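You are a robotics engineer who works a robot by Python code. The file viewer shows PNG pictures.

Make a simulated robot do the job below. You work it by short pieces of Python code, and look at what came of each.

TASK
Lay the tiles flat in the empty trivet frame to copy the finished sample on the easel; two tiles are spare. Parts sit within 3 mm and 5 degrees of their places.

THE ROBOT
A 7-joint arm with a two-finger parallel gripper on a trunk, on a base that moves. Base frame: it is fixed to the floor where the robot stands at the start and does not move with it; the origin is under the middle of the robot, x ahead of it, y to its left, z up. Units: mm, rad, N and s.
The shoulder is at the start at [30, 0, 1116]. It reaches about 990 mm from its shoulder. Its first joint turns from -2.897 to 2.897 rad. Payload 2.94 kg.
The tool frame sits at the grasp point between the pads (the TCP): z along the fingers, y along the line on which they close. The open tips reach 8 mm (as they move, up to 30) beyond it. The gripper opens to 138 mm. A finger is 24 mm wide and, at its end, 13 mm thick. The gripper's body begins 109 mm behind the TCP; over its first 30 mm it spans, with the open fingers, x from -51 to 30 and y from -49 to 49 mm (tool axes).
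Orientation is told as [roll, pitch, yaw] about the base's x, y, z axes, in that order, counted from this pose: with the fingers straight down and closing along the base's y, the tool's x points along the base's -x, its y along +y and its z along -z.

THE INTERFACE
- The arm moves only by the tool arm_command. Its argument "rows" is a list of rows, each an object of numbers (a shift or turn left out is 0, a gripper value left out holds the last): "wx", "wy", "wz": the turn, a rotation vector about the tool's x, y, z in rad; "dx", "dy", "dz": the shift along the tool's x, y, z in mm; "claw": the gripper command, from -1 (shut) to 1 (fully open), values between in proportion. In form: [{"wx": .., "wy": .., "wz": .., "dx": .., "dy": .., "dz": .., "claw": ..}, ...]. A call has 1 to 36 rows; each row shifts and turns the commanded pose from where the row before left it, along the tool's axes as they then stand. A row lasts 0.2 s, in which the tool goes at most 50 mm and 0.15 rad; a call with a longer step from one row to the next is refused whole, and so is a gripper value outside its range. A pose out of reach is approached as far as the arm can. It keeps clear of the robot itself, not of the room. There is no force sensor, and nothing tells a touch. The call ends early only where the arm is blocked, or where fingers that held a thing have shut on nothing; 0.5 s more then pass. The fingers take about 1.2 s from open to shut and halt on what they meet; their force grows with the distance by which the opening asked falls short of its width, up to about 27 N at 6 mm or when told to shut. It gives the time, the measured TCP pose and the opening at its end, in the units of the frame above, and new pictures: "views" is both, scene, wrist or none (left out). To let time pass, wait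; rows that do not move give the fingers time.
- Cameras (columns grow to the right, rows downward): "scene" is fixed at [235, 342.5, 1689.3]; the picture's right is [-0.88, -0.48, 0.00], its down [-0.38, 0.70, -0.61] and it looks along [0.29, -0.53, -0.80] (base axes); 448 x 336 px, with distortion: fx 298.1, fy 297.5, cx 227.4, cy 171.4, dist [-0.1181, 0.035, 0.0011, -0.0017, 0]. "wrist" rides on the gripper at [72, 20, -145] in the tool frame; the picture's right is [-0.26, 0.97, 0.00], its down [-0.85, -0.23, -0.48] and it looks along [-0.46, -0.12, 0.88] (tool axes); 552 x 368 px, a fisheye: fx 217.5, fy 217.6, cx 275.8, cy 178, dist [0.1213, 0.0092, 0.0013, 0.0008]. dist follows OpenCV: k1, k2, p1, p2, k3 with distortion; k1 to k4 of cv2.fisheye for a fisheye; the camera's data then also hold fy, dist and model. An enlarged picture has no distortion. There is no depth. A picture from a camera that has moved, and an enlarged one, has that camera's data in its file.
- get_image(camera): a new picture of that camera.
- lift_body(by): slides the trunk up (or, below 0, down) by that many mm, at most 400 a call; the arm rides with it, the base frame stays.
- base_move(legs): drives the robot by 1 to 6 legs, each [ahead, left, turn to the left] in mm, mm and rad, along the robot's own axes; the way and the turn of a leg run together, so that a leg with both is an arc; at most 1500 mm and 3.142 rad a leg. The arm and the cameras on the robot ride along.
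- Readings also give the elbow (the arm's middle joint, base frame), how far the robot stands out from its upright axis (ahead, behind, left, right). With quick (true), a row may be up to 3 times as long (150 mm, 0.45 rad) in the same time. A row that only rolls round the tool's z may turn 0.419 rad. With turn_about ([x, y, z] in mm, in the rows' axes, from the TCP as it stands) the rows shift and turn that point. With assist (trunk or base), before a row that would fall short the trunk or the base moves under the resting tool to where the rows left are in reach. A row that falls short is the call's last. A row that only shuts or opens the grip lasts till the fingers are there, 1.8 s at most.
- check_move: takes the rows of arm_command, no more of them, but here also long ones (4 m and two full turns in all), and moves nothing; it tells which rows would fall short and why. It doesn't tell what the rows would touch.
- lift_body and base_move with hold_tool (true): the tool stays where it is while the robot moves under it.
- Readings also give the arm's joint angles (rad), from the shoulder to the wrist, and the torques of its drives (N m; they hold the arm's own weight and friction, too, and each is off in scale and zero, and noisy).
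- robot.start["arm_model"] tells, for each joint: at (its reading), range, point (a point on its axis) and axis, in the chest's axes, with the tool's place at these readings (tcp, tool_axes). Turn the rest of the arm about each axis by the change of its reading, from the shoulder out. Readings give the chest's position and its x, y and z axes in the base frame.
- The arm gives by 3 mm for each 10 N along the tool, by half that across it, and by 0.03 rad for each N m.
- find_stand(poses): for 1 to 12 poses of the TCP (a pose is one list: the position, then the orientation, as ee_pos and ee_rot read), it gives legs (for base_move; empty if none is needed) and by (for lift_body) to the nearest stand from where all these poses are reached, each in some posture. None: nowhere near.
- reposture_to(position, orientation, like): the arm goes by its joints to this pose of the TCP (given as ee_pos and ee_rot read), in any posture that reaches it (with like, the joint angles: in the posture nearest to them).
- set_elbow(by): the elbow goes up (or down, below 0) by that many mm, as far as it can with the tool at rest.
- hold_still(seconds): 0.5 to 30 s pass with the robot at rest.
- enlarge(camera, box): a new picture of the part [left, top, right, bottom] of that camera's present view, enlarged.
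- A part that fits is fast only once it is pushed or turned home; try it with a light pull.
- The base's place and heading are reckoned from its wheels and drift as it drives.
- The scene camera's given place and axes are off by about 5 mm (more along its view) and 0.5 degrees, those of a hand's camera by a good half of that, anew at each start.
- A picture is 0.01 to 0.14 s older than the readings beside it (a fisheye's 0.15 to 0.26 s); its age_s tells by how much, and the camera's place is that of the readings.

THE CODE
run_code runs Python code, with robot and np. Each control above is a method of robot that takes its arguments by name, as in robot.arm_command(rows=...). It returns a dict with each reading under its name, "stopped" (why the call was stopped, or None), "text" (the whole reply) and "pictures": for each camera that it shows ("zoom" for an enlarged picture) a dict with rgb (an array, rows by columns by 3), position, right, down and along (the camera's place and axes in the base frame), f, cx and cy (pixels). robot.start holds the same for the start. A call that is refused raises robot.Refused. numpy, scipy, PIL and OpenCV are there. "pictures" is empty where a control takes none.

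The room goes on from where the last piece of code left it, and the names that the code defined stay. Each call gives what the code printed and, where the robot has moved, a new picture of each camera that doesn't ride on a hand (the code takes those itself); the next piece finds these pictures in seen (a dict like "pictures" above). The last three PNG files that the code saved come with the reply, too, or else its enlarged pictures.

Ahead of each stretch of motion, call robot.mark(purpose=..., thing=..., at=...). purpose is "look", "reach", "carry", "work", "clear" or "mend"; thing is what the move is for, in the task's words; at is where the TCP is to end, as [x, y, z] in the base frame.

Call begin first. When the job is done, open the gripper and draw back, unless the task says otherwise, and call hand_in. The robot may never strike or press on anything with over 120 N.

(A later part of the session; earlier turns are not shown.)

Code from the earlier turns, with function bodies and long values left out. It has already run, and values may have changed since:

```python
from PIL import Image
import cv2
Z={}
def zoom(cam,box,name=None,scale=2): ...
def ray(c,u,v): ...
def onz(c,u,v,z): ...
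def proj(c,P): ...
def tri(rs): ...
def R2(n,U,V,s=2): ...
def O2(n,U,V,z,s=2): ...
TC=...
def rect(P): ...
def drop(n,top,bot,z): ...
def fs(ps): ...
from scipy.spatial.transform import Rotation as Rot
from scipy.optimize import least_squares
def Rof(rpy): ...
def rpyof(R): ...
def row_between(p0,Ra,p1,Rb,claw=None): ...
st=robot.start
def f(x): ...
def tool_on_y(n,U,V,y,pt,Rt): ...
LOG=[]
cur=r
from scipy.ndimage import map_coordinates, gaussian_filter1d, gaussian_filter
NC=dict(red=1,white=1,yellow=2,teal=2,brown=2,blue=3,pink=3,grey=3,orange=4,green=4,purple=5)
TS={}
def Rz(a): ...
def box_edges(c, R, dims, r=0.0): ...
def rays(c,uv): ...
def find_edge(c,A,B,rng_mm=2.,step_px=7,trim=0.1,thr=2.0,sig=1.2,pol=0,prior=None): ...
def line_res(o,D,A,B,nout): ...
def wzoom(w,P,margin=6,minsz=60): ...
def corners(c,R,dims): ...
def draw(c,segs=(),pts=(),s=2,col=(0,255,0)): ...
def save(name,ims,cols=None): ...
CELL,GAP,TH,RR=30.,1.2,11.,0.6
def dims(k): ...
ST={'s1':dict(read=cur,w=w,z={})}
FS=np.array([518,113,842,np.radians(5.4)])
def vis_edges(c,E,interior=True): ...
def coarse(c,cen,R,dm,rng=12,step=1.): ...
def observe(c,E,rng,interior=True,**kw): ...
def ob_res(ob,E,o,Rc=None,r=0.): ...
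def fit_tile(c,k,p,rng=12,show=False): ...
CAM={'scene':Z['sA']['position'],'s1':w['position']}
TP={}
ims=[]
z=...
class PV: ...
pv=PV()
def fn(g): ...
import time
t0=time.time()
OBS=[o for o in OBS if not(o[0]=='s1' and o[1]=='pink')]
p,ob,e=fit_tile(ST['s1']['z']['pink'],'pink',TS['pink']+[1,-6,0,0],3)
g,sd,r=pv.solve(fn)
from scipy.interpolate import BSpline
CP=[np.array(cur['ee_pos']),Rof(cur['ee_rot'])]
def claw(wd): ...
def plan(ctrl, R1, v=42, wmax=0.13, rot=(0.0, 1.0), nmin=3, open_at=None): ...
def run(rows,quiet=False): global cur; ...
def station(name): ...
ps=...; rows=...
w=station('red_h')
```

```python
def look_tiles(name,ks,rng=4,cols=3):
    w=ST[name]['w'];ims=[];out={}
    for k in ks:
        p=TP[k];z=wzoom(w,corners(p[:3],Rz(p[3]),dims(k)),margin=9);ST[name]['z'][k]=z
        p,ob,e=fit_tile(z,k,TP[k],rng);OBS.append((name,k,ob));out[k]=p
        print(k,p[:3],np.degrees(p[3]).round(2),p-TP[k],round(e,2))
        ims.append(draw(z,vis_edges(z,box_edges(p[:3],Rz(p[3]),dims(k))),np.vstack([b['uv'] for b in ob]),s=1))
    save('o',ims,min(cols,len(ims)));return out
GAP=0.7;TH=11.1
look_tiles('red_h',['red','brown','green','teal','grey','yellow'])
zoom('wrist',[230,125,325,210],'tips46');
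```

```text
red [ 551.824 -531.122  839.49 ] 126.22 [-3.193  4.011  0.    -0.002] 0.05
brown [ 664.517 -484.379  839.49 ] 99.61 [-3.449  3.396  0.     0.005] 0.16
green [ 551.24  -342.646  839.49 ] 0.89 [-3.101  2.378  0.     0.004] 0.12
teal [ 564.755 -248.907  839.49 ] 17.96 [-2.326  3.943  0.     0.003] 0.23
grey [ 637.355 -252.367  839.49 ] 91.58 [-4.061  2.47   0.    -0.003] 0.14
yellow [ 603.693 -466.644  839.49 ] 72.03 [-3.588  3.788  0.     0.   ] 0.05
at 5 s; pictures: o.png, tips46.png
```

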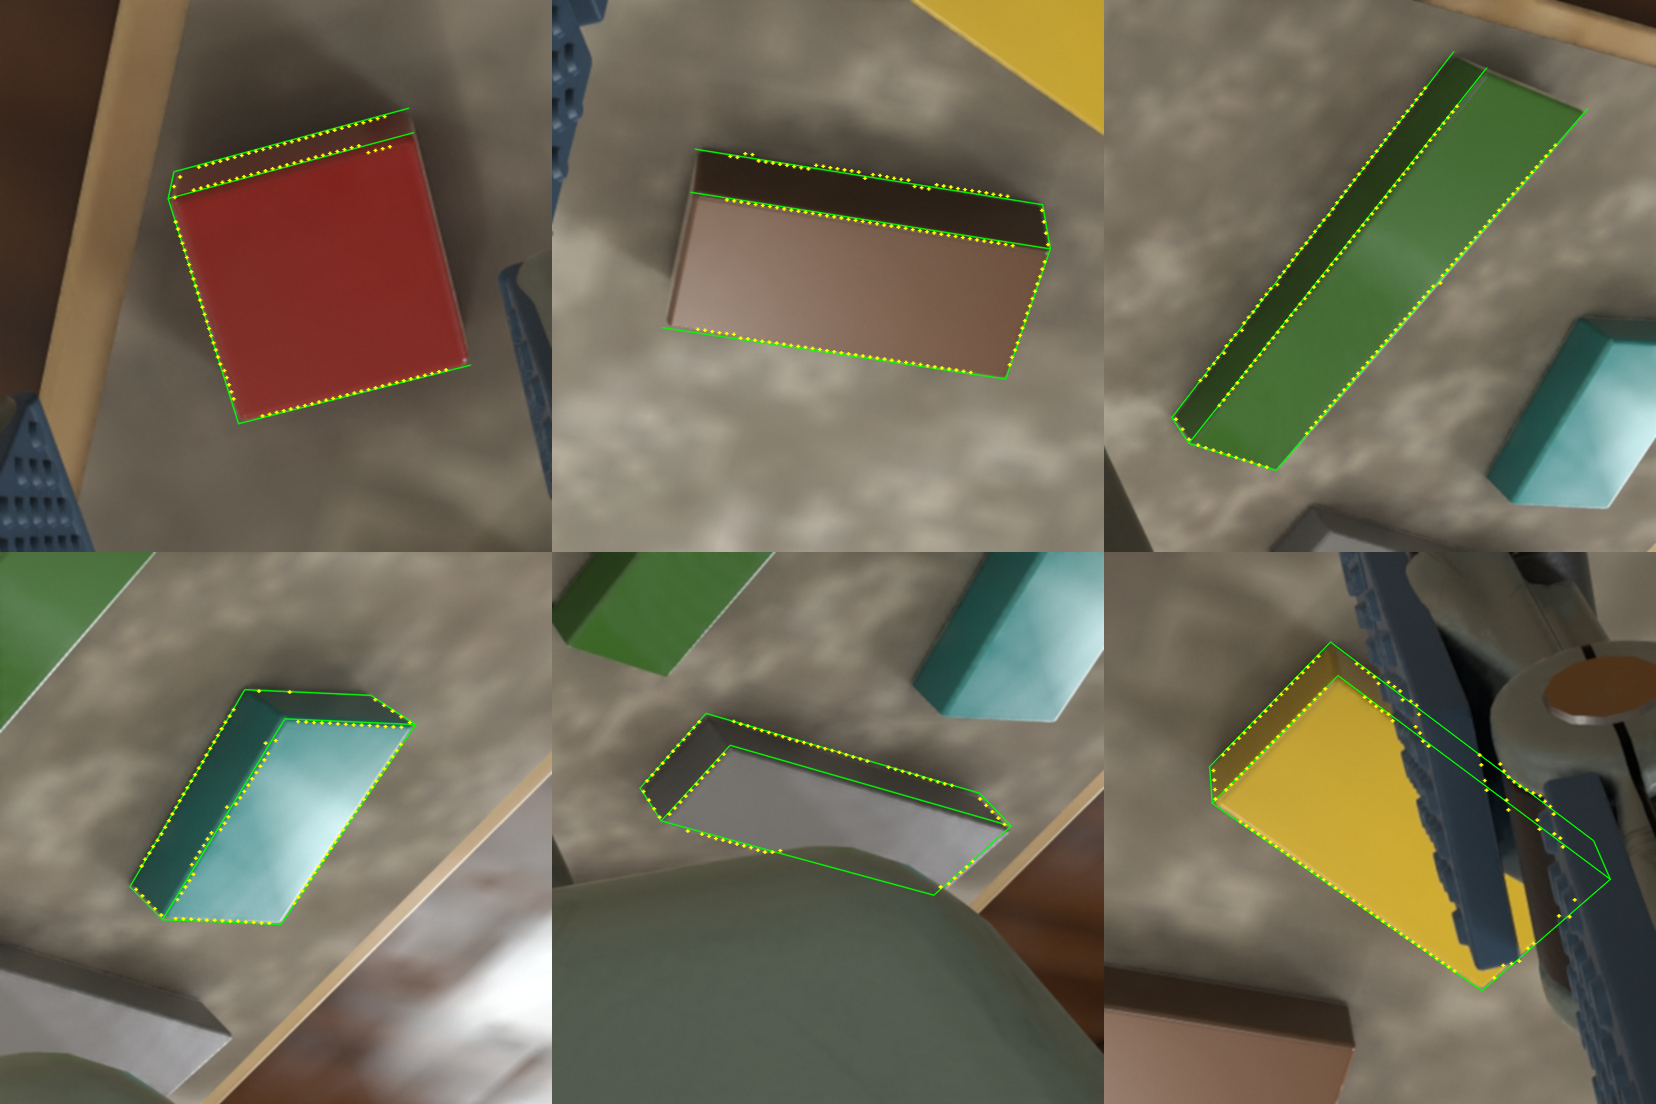

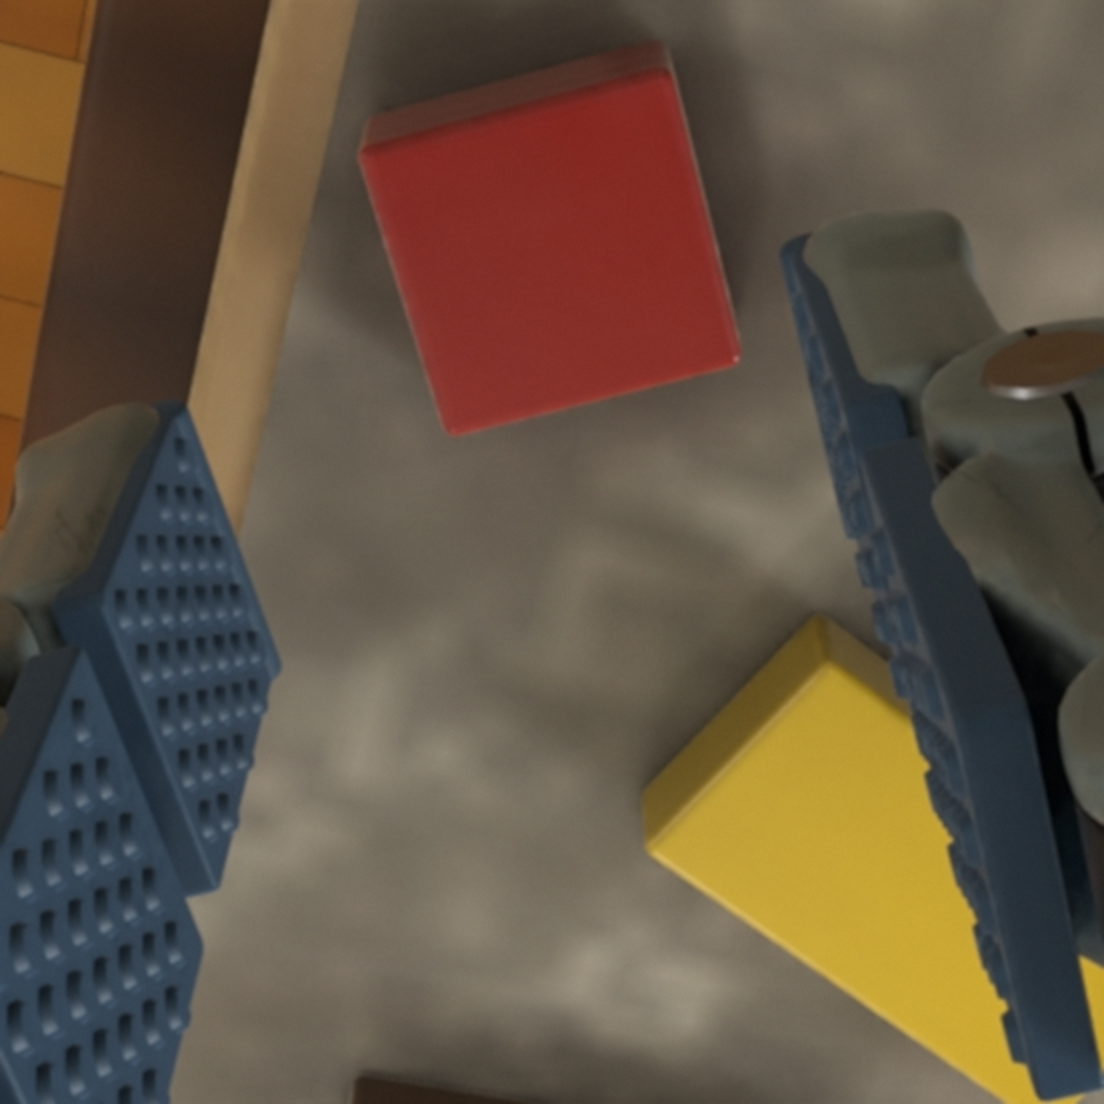

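```python
w2=robot.get_image(camera='wrist')['pictures']['wrist'];print(w2['position'],w['position'],w2['age_s'],w['age_s'])
print(cv2.phaseCorrelate(w['rgb'][60:260,240:500].mean(2),w2['rgb'][60:260,240:500].mean(2)))
def camR(c): 
    M=np.stack([c['right'],c['down'],c['along']],1);U,_,Vt=np.linalg.svd(M);return U@Vt
# nominal camera->tool
RS=[Rof(st['ee_rot']).T@camR(Z['wA'])]+[Rof(s['read']['ee_rot']).T@camR(s['w']) for s in ST.values()]
RCT=Rot.from_matrix(RS).mean().as_matrix();PCT=np.array([73.0,20.3,-145.]);print(RCT)
def cray(n,U,V,s=2):
    c=Z[n];d=np.array([((U+.5)/s-.5-c['cx'])/c['f'],((V+.5)/s-.5-c['cy'])/c['f'],1]);return d/np.linalg.norm(d)
def ty(n,U,V,y):
    d=RCT@cray(n,U,V);return PCT+d*(y-PCT[1])/d[1]
def tx(n,U,V,x):
    d=RCT@cray(n,U,V);return PCT+d*(x-PCT[0])/d[0]
print(ty('tips46',186,401,-22.7),ty('tips46',283,668,-22.7),tx('tips46',186,401,12),tx('tips46',283,668,-12),tx('tips46',779,245,12))
print(ty('tips46',101,597,-22.7),ty('tips46',220,888,-22.7),ty('tips46',80,646,-22.7))
print(tx('tipL',682,143,12),tx('tipL',894,553,-12),tx('tipR',208,262,12),tx('tipR',247,716,-12))
pv=PV();pv.add('dim',[30,.8,11],[0.3,1,2]);pv.add('z',840,10)
pv.add('scene',g['scene'],[10,10,8,.01,.01,.02]);pv.add('s1',np.zeros(6),[5,5,1,.005,.005,.005]);pv.add('red_h',np.zeros(6),[.1,.1,.1,.005,.005,.001])
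for k in TP: pv.add(k,TP[k][[0,1,3]],[30,30,.1])
g,sd,r=pv.solve(fn);print(np.median(np.abs(r)))
np.set_printoptions(precision=4)
for k in g: print(k,g[k],sd[k])
```

```text
[ 482.4 -560.2 1057.2] [ 482.4 -560.2 1057.2] 0.243 0.243
((0.010020817426067197, 0.003617744265937972), 0.9889898409987078)
[[-0.262 -0.848 -0.46 ]
 [ 0.965 -0.231 -0.124]
 [-0.001 -0.477  0.879]]
[ 12.385 -22.7    26.625] [-11.047 -22.7    26.643] [ 12.    -22.973  27.715] [-12.    -23.187  28.588] [12.    22.589 28.328]
[ 14.549 -22.7   -10.094] [ -7.903 -22.7    -9.395] [ 14.95  -22.7   -17.248]
[ 12.    -68.798   6.967] [-12.    -69.237   7.311] [12.    68.404  7.266] [-12.     68.544   7.516]
0.11053535285842365
dim [29.8489  0.7062 11.6441] [0.1465 0.0878 0.0894]
z [839.1732] [1.1792]
scene [ -4.4442 -15.8594   3.1732   0.0091   0.0038   0.0139] [2.7158 4.3766 3.7035 0.0019 0.0018 0.0016]
s1 [-2.4741  3.5859 -0.6809 -0.0028  0.0011  0.0012] [1.0352 1.1195 0.8578 0.0021 0.0016 0.0015]
red_h [ 0.0018 -0.0015  0.0067 -0.0029 -0.0011 -0.0001] [0.1    0.1    0.0999 0.0011 0.0018 0.001 ]
green [ 551.553  -343.3785    0.0164] [0.5124 1.0456 0.0025]
teal [ 564.8382 -250.0646    0.3138] [0.5813 1.4869 0.0057]
purple [ 713.3373 -292.4276    2.02  ] [1.1585 1.2953 0.0043]
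grey [ 637.7232 -253.0903    1.6016] [0.8254 1.44   0.0034]
yellow [ 604.1824 -467.2301    1.2584] [0.6385 0.4771 0.003 ]
brown [ 665.0188 -484.696     1.7394] [0.897  0.4408 0.0036]
red [ 552.2645 -531.8205    2.2048] [0.4524 0.2907 0.0053]
white [ 885.9547 -226.2902    2.8031] [2.0144 1.6293 0.0217]
orange [ 827.4864 -239.26      1.7697] [1.6909 1.5545 0.0042]
blue [ 826.2965 -355.5568   -2.495 ] [1.6771 1.0268 0.0033]
pink [ 828.3396 -449.1157    2.5472] [1.6762 0.6866 0.0033]
at 5 s; pictures: none, as the robot has not moved
```

```python
np.set_printoptions(precision=3)
for k in TP: TP[k]=np.array([g[k][0],g[k][1],g['z'][0],g[k][2]])
CELL,GAP,TH=g['dim']
def toolpose(w):
    R=camR(w)@RCT.T;return w['position']-R@PCT,R
T,RT=toolpose(w);print(T,rpyof(RT),CP[0])
tgt=np.array([TP['red'][0],TP['red'][1],839.0-7+29])
rows,ps,Rs=plan([CP[0]+(tgt-T)*[1,1,.5],CP[0]+tgt-T],Rof([0,0,TP['red'][3]-np.pi/2+0.003]),v=18)
robot.mark(purpose='reach',thing='red tile',at=[float(x) for x in tgt])
run(rows);w=station('red_g');print(toolpose(w)[0])
look_tiles('red_g',['red','brown','green','teal'],rng=3,cols=2)
```

```text
[ 553.592 -533.292  912.377] [-0.    -0.002  0.632] [ 555.017 -535.134  912.   ]
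stopped None | t 6.6 pos [552.3, -531.8, 861.7] rot [-0.001, -0.001, 0.63] w 45.4 | err [-1.39   1.862  1.077] [-0.001 -0.001 -0.007]
  q [0.447, 0.62, -0.309, 1.906, 0.295, 0.66, -1.457] tau [-0.05, -17.4, -2.28, -3.81, -0.03, 0.0, -0.07] chest [132.1, -279.5, 1115.2] elbow [380.8, -361.1, 1391.2]
cam in tool [  73.993   19.877 -144.094]
[ 551.39  -532.956  860.577]
red [ 550.934 -532.176  839.173] 126.1 [-1.33  -0.355  0.    -0.004] 0.23
brown [ 661.463 -487.625  839.173] 99.61 [-3.556 -2.929  0.    -0.001] 0.15
green [ 549.289 -347.894  839.173] 0.66 [-2.264 -4.516  0.    -0.005] 0.07
teal [ 562.65  -256.331  839.173] 17.8 [-2.189 -6.266  0.    -0.003] 0.18
at 7 s; pictures: scene, o.png
```

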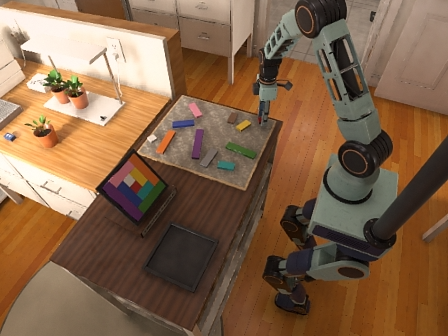

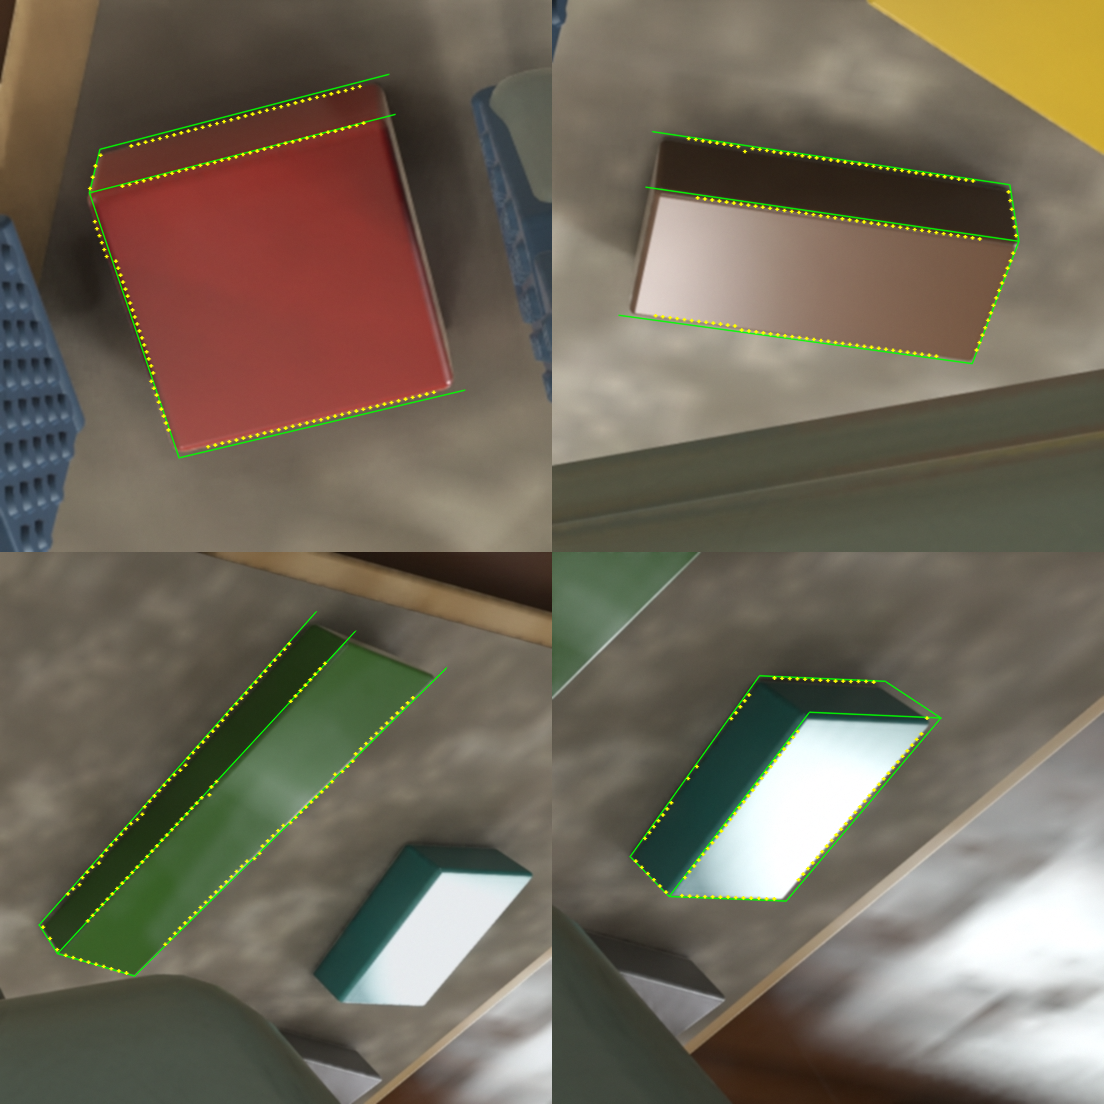

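```python
def adj(c,x):
    c2=dict(c);Rr=Rot.from_rotvec(x[3:6]).as_matrix();c2['position']=c['position']+x[:3]
    for a in('right','down','along'): c2[a]=Rr@c[a]
    return c2
def vis_edges(c,E,interior=True):
    out=[]
    for A,B,n1,n2,i in E:
        v=c['position']-(A+B)/2;v=v/np.linalg.norm(v);f1,f2=n1@v,n2@v
        if f1>0.05 and f2>0.05:
            if interior and min(f1,f2)>0.2 and i[0]!=2: out.append((A,B,n1,n2,i,'i'))
        elif max(f1,f2)>0.05 and min(f1,f2)<0.05:
            if max(f1,f2)>0.1 : out.append((A,B,n1,n2,i,'s'))
    return out
def fit_cam(name,ks,x0,rgs=(2.5,1.5,1.),show=True):
    x=np.array(x0,float);zs=ST[name]['z']
    for rg in rgs:
        obs={}
        for k in ks:
            p=TP[k];ob=observe(adj(zs[k],x),box_edges(p[:3],Rz(p[3]),dims(k),RR*.3),rg)
            for b in ob: b['D']=rays(zs[k],b['uv'])
            obs[k]=ob
        f=lambda x:np.concatenate([ob_res(obs[k],box_edges(TP[k][:3],Rz(TP[k][3]),dims(k),RR),CAM[name]+x[:3],Rot.from_rotvec(x[3:]).as_matrix(),RR) for k in ks])
        s=least_squares(f,x,loss='cauchy',f_scale=0.3,x_scale=[1,1,1,.005,.005,.005]);x=s.x
    print(name,x[:3],x[3:]*1000,np.median(np.abs(s.fun)))
    OBS[:]=[o for o in OBS if o[0]!=name]+[(name,k,obs[k]) for k in ks]
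    if show: save('o',[draw(adj(zs[k],x),vis_edges(adj(zs[k],x),box_edges(TP[k][:3],Rz(TP[k][3]),dims(k),RR*.3)),np.vstack([b['uv'] for b in obs[k]]),s=1) for k in ks],2)
    return x
ks=['red','brown','green','teal']
x=fit_cam('red_g',ks,[1,1,3,0,0,0])
w=station('red_g2');print(w['position'],ST['red_g']['w']['position'])
for k in ks: ST['red_g2']['z'][k]=wzoom(w,corners(TP[k][:3],Rz(TP[k][3]),dims(k)),margin=9)
x=fit_cam('red_g2',ks,x)
zoom('wrist',[230,125,325,210],'tips46b');
z=wzoom(seen['scene'],[TP['red'][:3]],minsz=40);save('s',draw(z));Z['s_redg']=z
```

```text
red_g [-0.851  0.258  3.505] [-0.511 -2.812  0.003] 0.20101541416936203
cam in tool [  73.993   19.877 -144.094]
[ 480.6 -559.3 1005.7] [ 480.6 -559.3 1005.7]
red_g2 [-0.955  0.31   3.29 ] [-0.174 -3.507  0.073] 0.18286722767580765
at 7 s; pictures: o.png, tips46b.png, s.png
```

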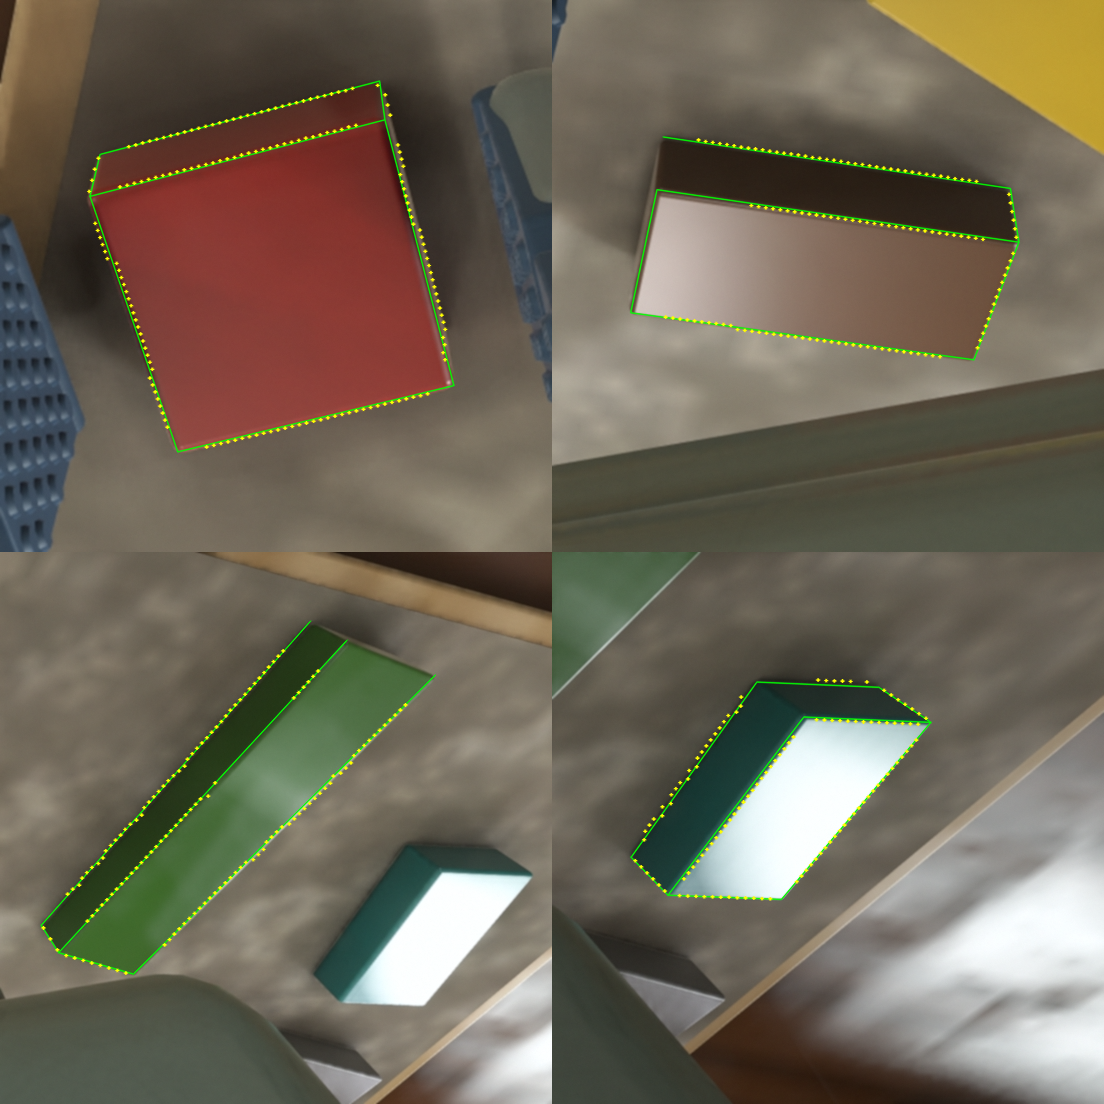

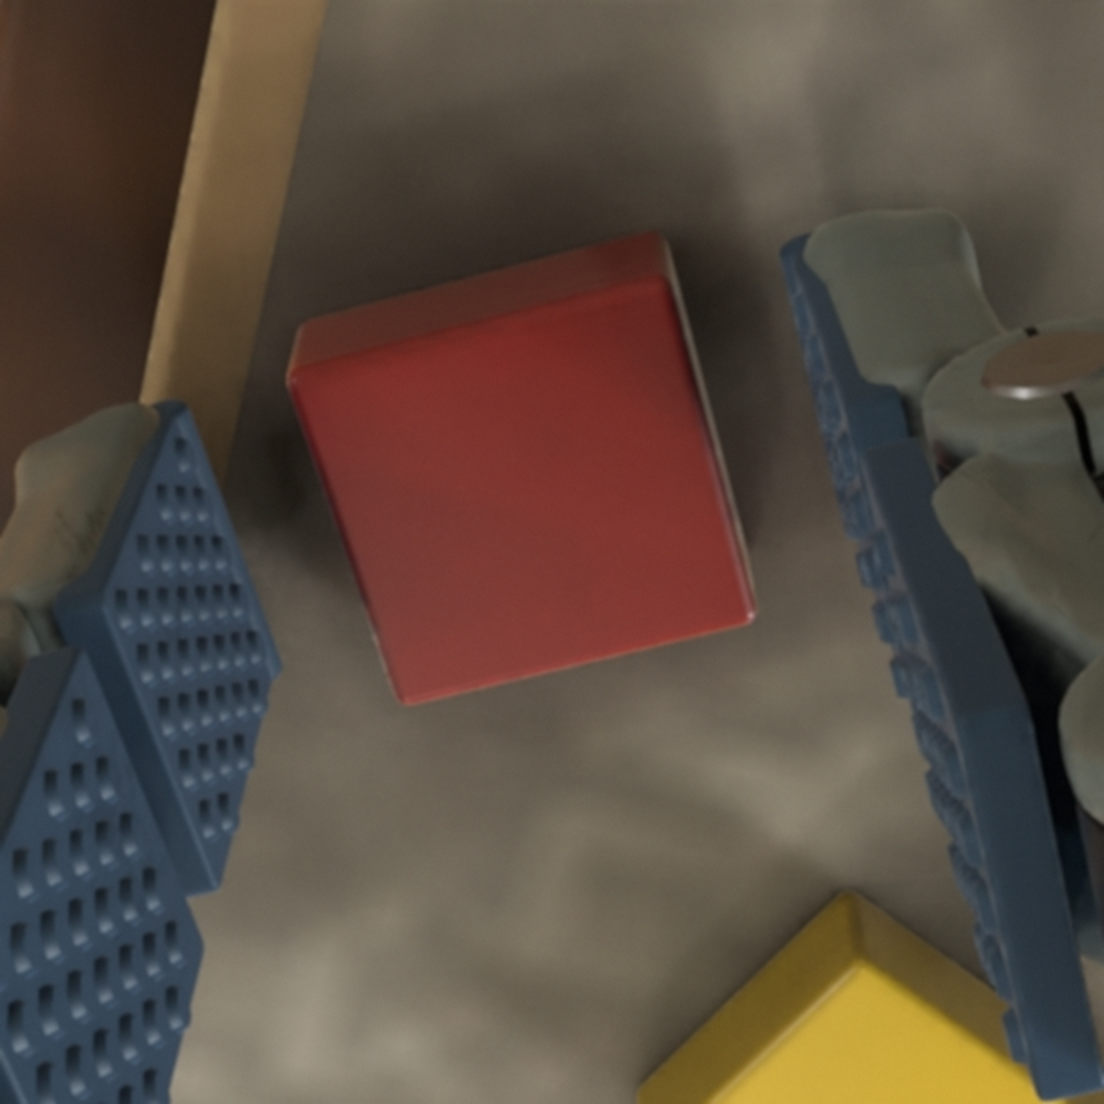

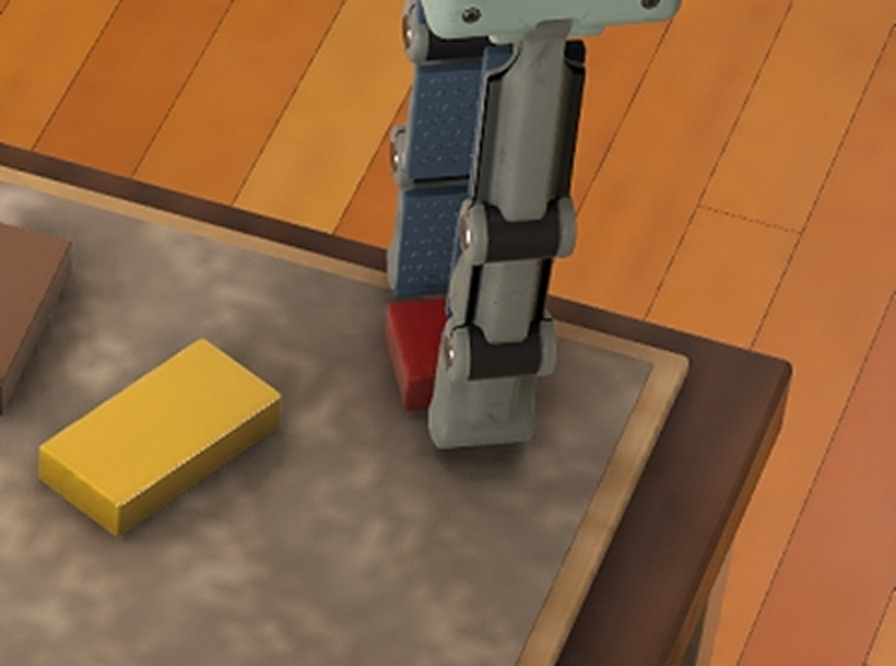

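```python
cur=robot.hold_still(seconds=0.5);print(cur['clock'],cur['ee_pos'],cur['ee_rot'],cur['width'])
w=station('red_g3');print(w['position'],w['age_s'])
for k in ks: ST['red_g3']['z'][k]=wzoom(w,corners(TP[k][:3],Rz(TP[k][3]),dims(k)),margin=9)
x=fit_cam('red_g3',ks,[-1,0,1,0,-.002,0],rgs=(4,3,2,1.5,1))
zoom('wrist',[230,125,325,210],'tips46b');
```

```text
7.1 [552.3, -531.7, 862.1] [-0.002, -0.001, 0.63] 45.4
cam in tool [  74.096   19.931 -144.114]
[ 480.4 -559.1 1006.1] 0.229
red_g3 [-0.686 -0.06  -0.407] [-0.088 -4.83   0.273] 0.19208314852371333
at 7 s; pictures: scene, o.png, tips46b.png
```

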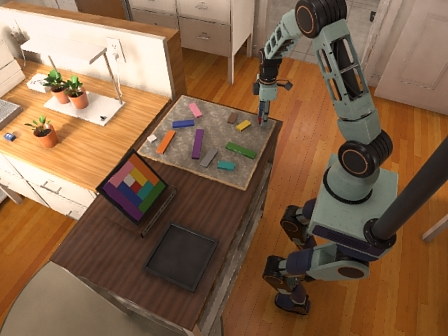

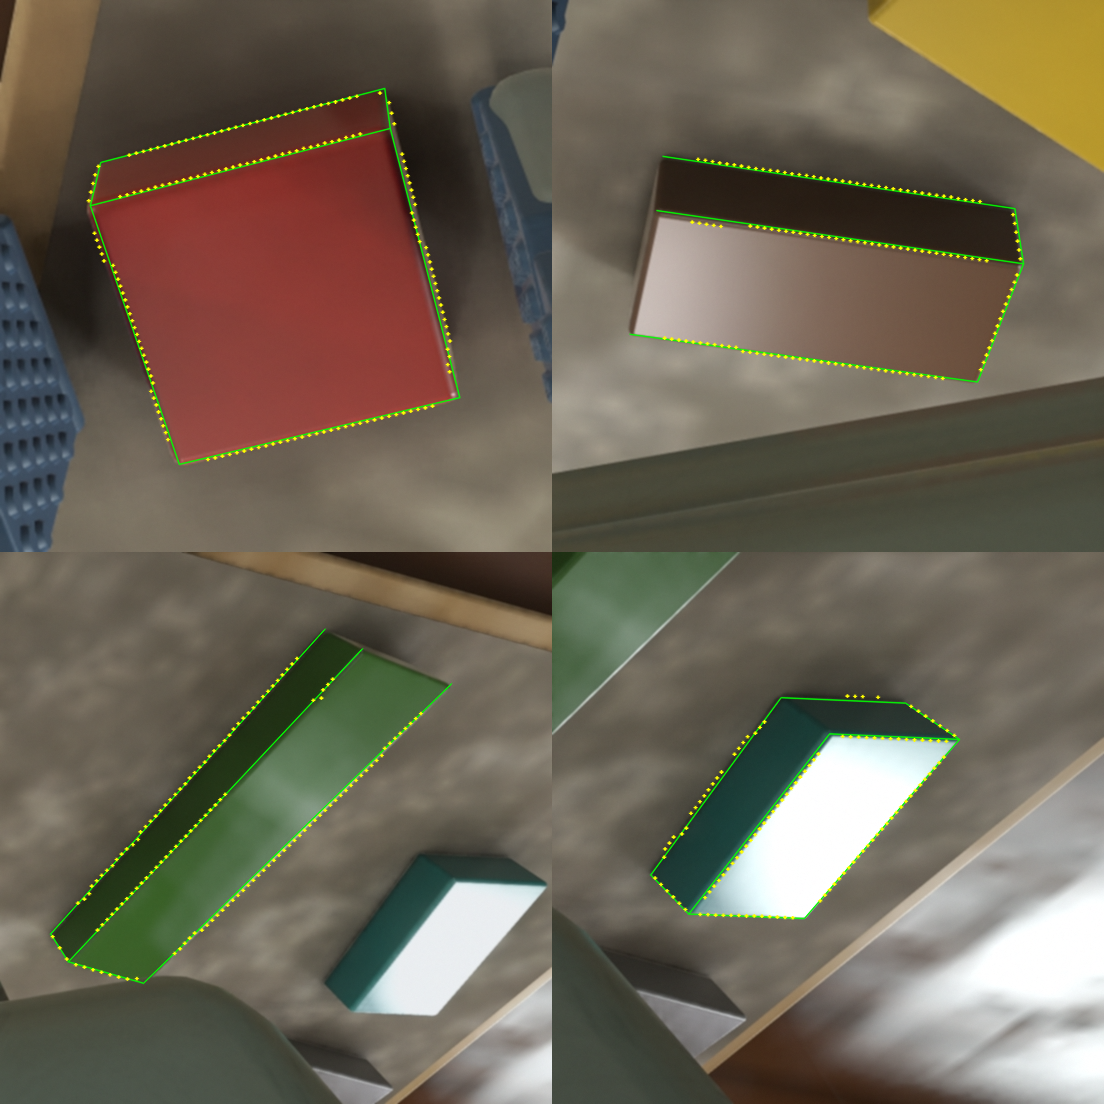

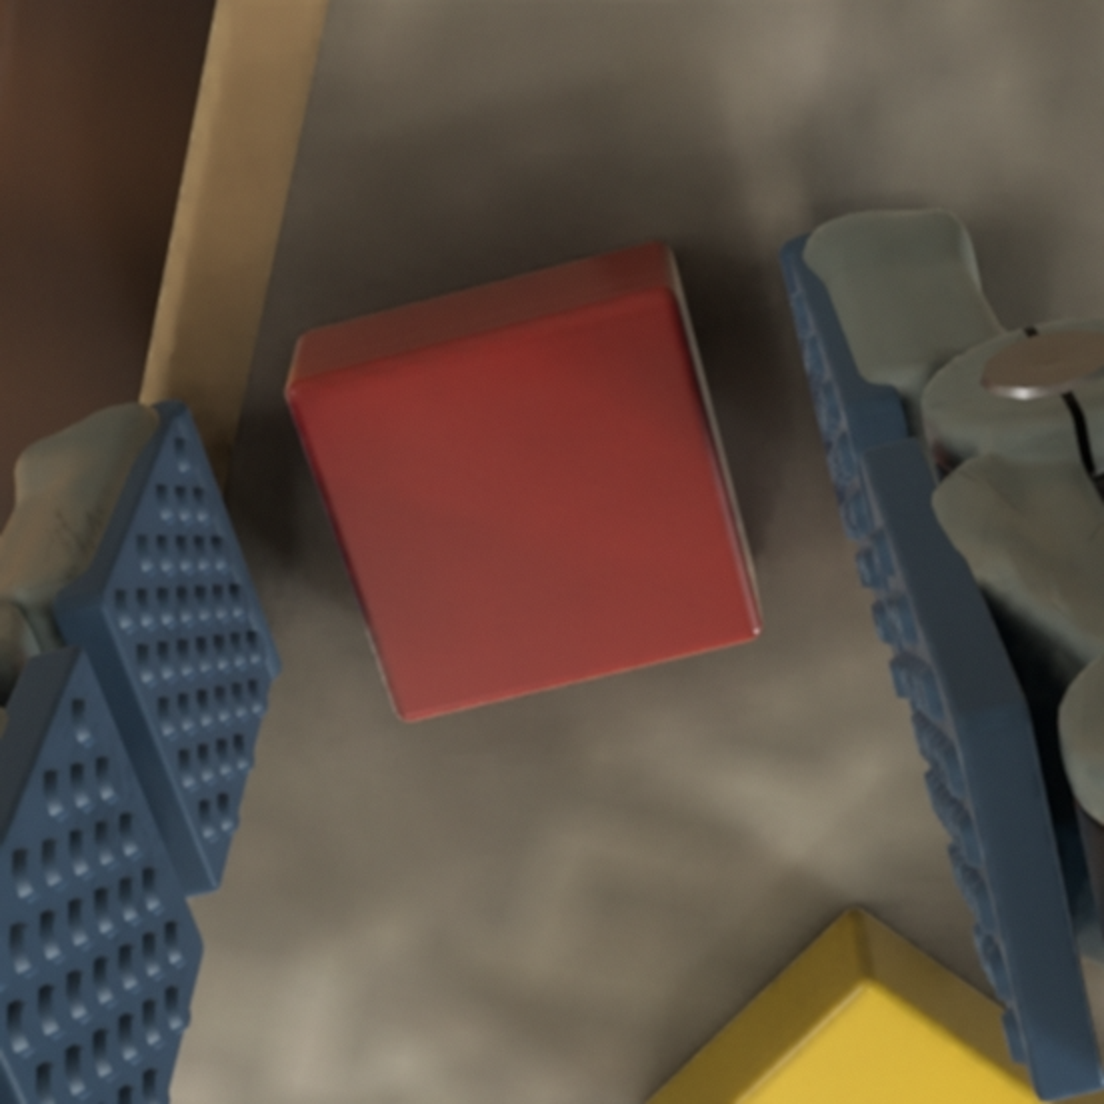

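```python
OBS[:]=[o for o in OBS if o[0] not in('red_g','red_g2')]
RR=0.9
pv=PV();pv.add('dim',[30,.8,12],[0.02,1,2]);pv.add('z',839,10)
pv.add('scene',g['scene'],[10,10,8,.01,.01,.02]);pv.add('s1',np.zeros(6),[5,5,3,.005,.005,.005]);pv.add('red_h',np.zeros(6),[2,2,5,.005,.005,.005]);pv.add('red_g3',np.zeros(6),[.3,.3,.3,.005,.005,.001])
for k in TP: pv.add(k,TP[k][[0,1,3]],[30,30,.1])
g,sd,r=pv.solve(fn);print(np.median(np.abs(r)))
np.set_printoptions(precision=4)
for k in g: print(k,g[k],sd[k])
np.set_printoptions(precision=3)
for k in TP: TP[k]=np.array([g[k][0],g[k][1],g['z'][0],g[k][2]])
CELL,GAP,TH=g['dim'];SC=g['scene'].copy()
c=adj(Z['frame2'],SC)
fr=rect([onz(c,(u+.5)/2-.5,(v+.5)/2-.5,834) for u,v in [(366,21),(767,184),(556,622),(121,422)]]);print(fr)
FP=np.array([fr[0][0],fr[0][1],834,np.radians((fr[3]+180+fr[4]-90)/2)])
def settle(name):
    global cur
    cur=robot.hold_still(seconds=0.5);print('settled',cur['ee_pos'],cur['ee_rot'],cur['width']);return station(name)
robot.mark(purpose='reach',thing='red tile',at=cur['ee_pos'])
run([dict(claw=claw(23))])
z1=zoom('wrist',[230,125,325,210]);save('grip',draw(z1))
if 24.5<cur['width']<31:
    e=np.array([FP[0],FP[1],890.])
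    rows,ps,Rs=plan([CP[0]+[0,0,65],(CP[0]+e)/2*[1,1,0]+[0,0,950],e+[0,0,45],e],Rof([0,0,FP[3]]),rot=(.15,.85),v=45)
    print(len(rows),robot.check_move(rows=rows)['text'],ps[:4]-ps[0])
    robot.mark(purpose='carry',thing='red tile',at=[float(x) for x in e-[0,0,28]])
    run(rows);w=settle('red_p');save('w',draw(w))
```

```text
0.1344529009438128
dim [29.9947  0.6128 12.1271] [0.0199 0.0795 0.0621]
z [839.1613] [0.6218]
scene [ -5.2827 -11.4216   7.3074   0.0096   0.0027   0.0131] [2.2569 2.4736 2.5025 0.0018 0.0017 0.0016]
s1 [-2.9347  4.2679 -0.0288 -0.0027 -0.0008 -0.0003] [0.6249 1.1092 1.1376 0.0021 0.0017 0.0015]
red_h [ 0.7953  0.0154  0.9141 -0.0028 -0.0008 -0.0005] [0.406  0.3621 0.4564 0.0011 0.0016 0.0011]
red_g3 [-0.0088 -0.0206 -0.009   0.0005 -0.0053  0.0001] [0.296  0.296  0.2979 0.0009 0.0014 0.001 ]
green [ 552.7551 -342.2922    0.0162] [0.4691 0.5772 0.0022]
teal [ 566.0175 -248.5146    0.3146] [0.4962 0.7574 0.0049]
purple [ 715.4751 -291.3183    2.0189] [0.6571 0.7391 0.0043]
grey [ 639.4133 -251.5693    1.6011] [0.5665 0.7044 0.0033]
yellow [ 605.5325 -466.7728    1.2575] [0.4475 0.3881 0.0031]
brown [ 666.6085 -484.5191    1.736 ] [0.5369 0.4002 0.0031]
red [ 553.3038 -531.5494    2.2043] [0.3839 0.3367 0.0039]
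white [ 889.2035 -225.0771    2.804 ] [1.0199 0.9289 0.0216]
orange [ 830.38   -238.0435    1.7686] [0.8499 0.8736 0.0042]
blue [ 829.0828 -354.9583   -2.4967] [0.8171 0.6857 0.0033]
pink [ 830.9831 -448.9483    2.5466] [0.7935 0.589  0.0033]
(array([517.313, 110.354, 834.   ]), np.float64(173.33212067444177), np.float64(172.3104198195696), np.float64(-173.75079838017356), np.float64(95.9019514525266))
stopped None | t 8.3 pos [552.3, -531.7, 862.1] rot [-0.002, -0.002, 0.642] w 29.5 | err [-1.39   1.962  1.477] [-0.002 -0.002  0.005]
  q [0.449, 0.618, -0.305, 1.906, 0.291, 0.658, -1.464] tau [-0.4, -16.72, -2.23, -4.31, -0.08, 0.05, 0.0] chest [132.0, -279.5, 1115.2] elbow [380.4, -362.3, 1390.0]
23 every row is in reach [[ 0.     0.     0.   ]
 [-0.005  0.096  3.133]
 [-0.09   1.591 12.4  ]
 [-0.46   8.136 26.554]]
stopped None | t 13.4 pos [515.1, 112.3, 890.2] rot [-0.002, -0.003, 0.106] w 29.5 | err [-2.213  1.946  0.2  ] [-0.002 -0.003 -0.   ]
  q [-0.869, 0.667, -0.199, 1.677, 0.164, 0.812, 0.6] tau [-0.53, -18.91, -1.47, -4.72, -0.11, 0.14, 0.03] chest [132.0, -279.5, 1115.1] elbow [305.5, -72.2, 1377.0]
settled [515.2, 112.4, 890.1] [-0.002, -0.003, 0.106] 29.5
cam in tool [  72.293   20.321 -144.858]
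at 14 s; pictures: scene, grip.png, w.png
```

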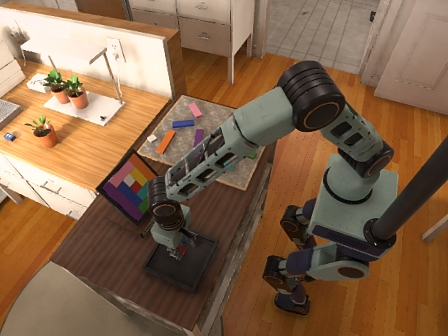

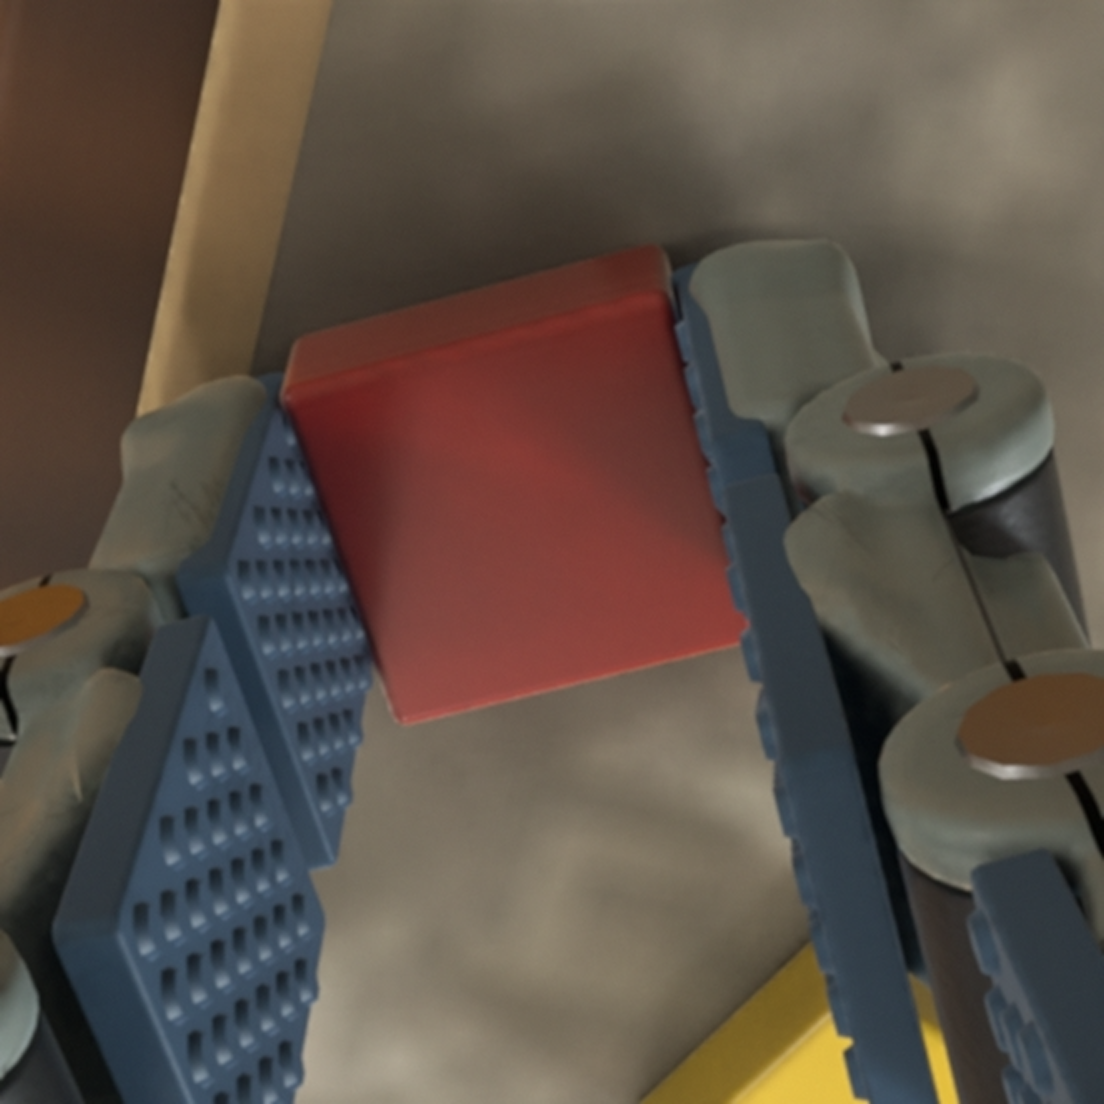

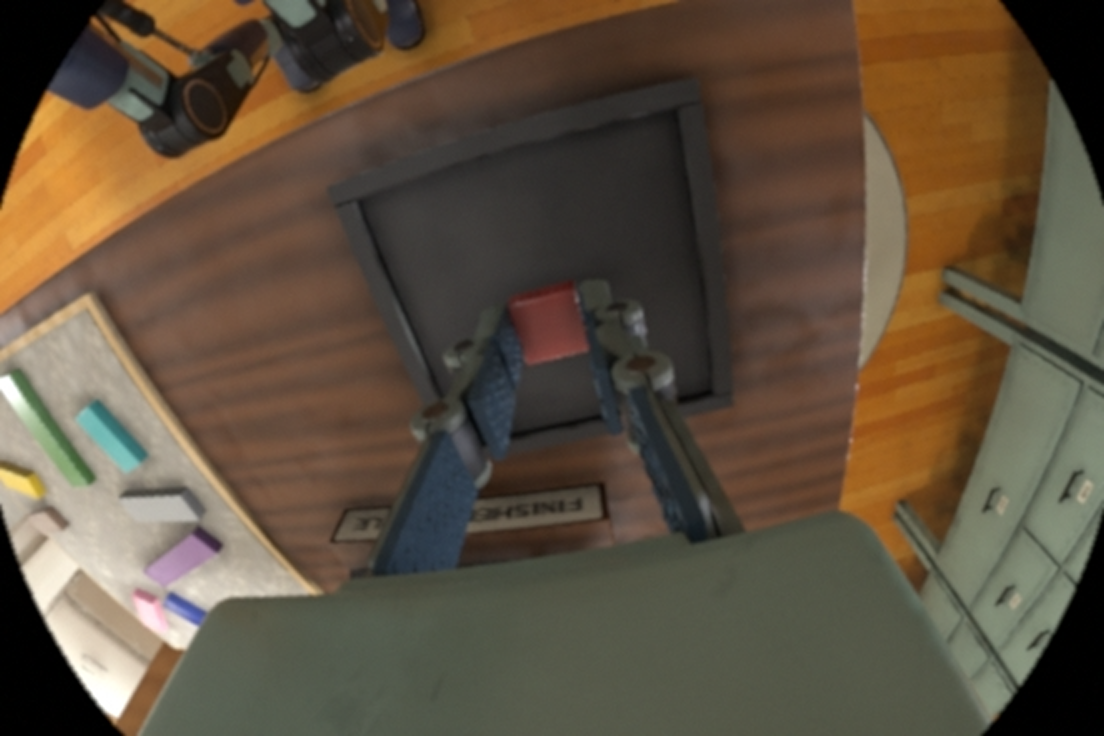

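```python
zs=ST['red_p']['z']
for n,b in dict(all=[155,30,375,240],c1=[155,70,225,140],c2=[295,30,365,100],c3=[310,150,380,220],c4=[190,170,290,240],e1=[220,45,300,100],e2=[325,90,385,160],e3=[175,125,235,200],e4=[245,185,315,240],hand=[240,125,310,195]).items(): zs[n]=zoom('wrist',b)
save('a',draw(zs['all']))
def br(im,gn=2.2): return np.clip(im.astype(float)*gn,0,255).astype(np.uint8)
save('b',[br(draw(zs[n],s=1.5),1.7) for n in('c1','c2','c4','c3')],2)
for k in ['teal','grey','green','purple']: zs[k]=wzoom(w,corners(TP[k][:3],Rz(TP[k][3]),dims(k)),margin=5,minsz=40)
```

```text
at 14 s; pictures: a.png, b.png
```

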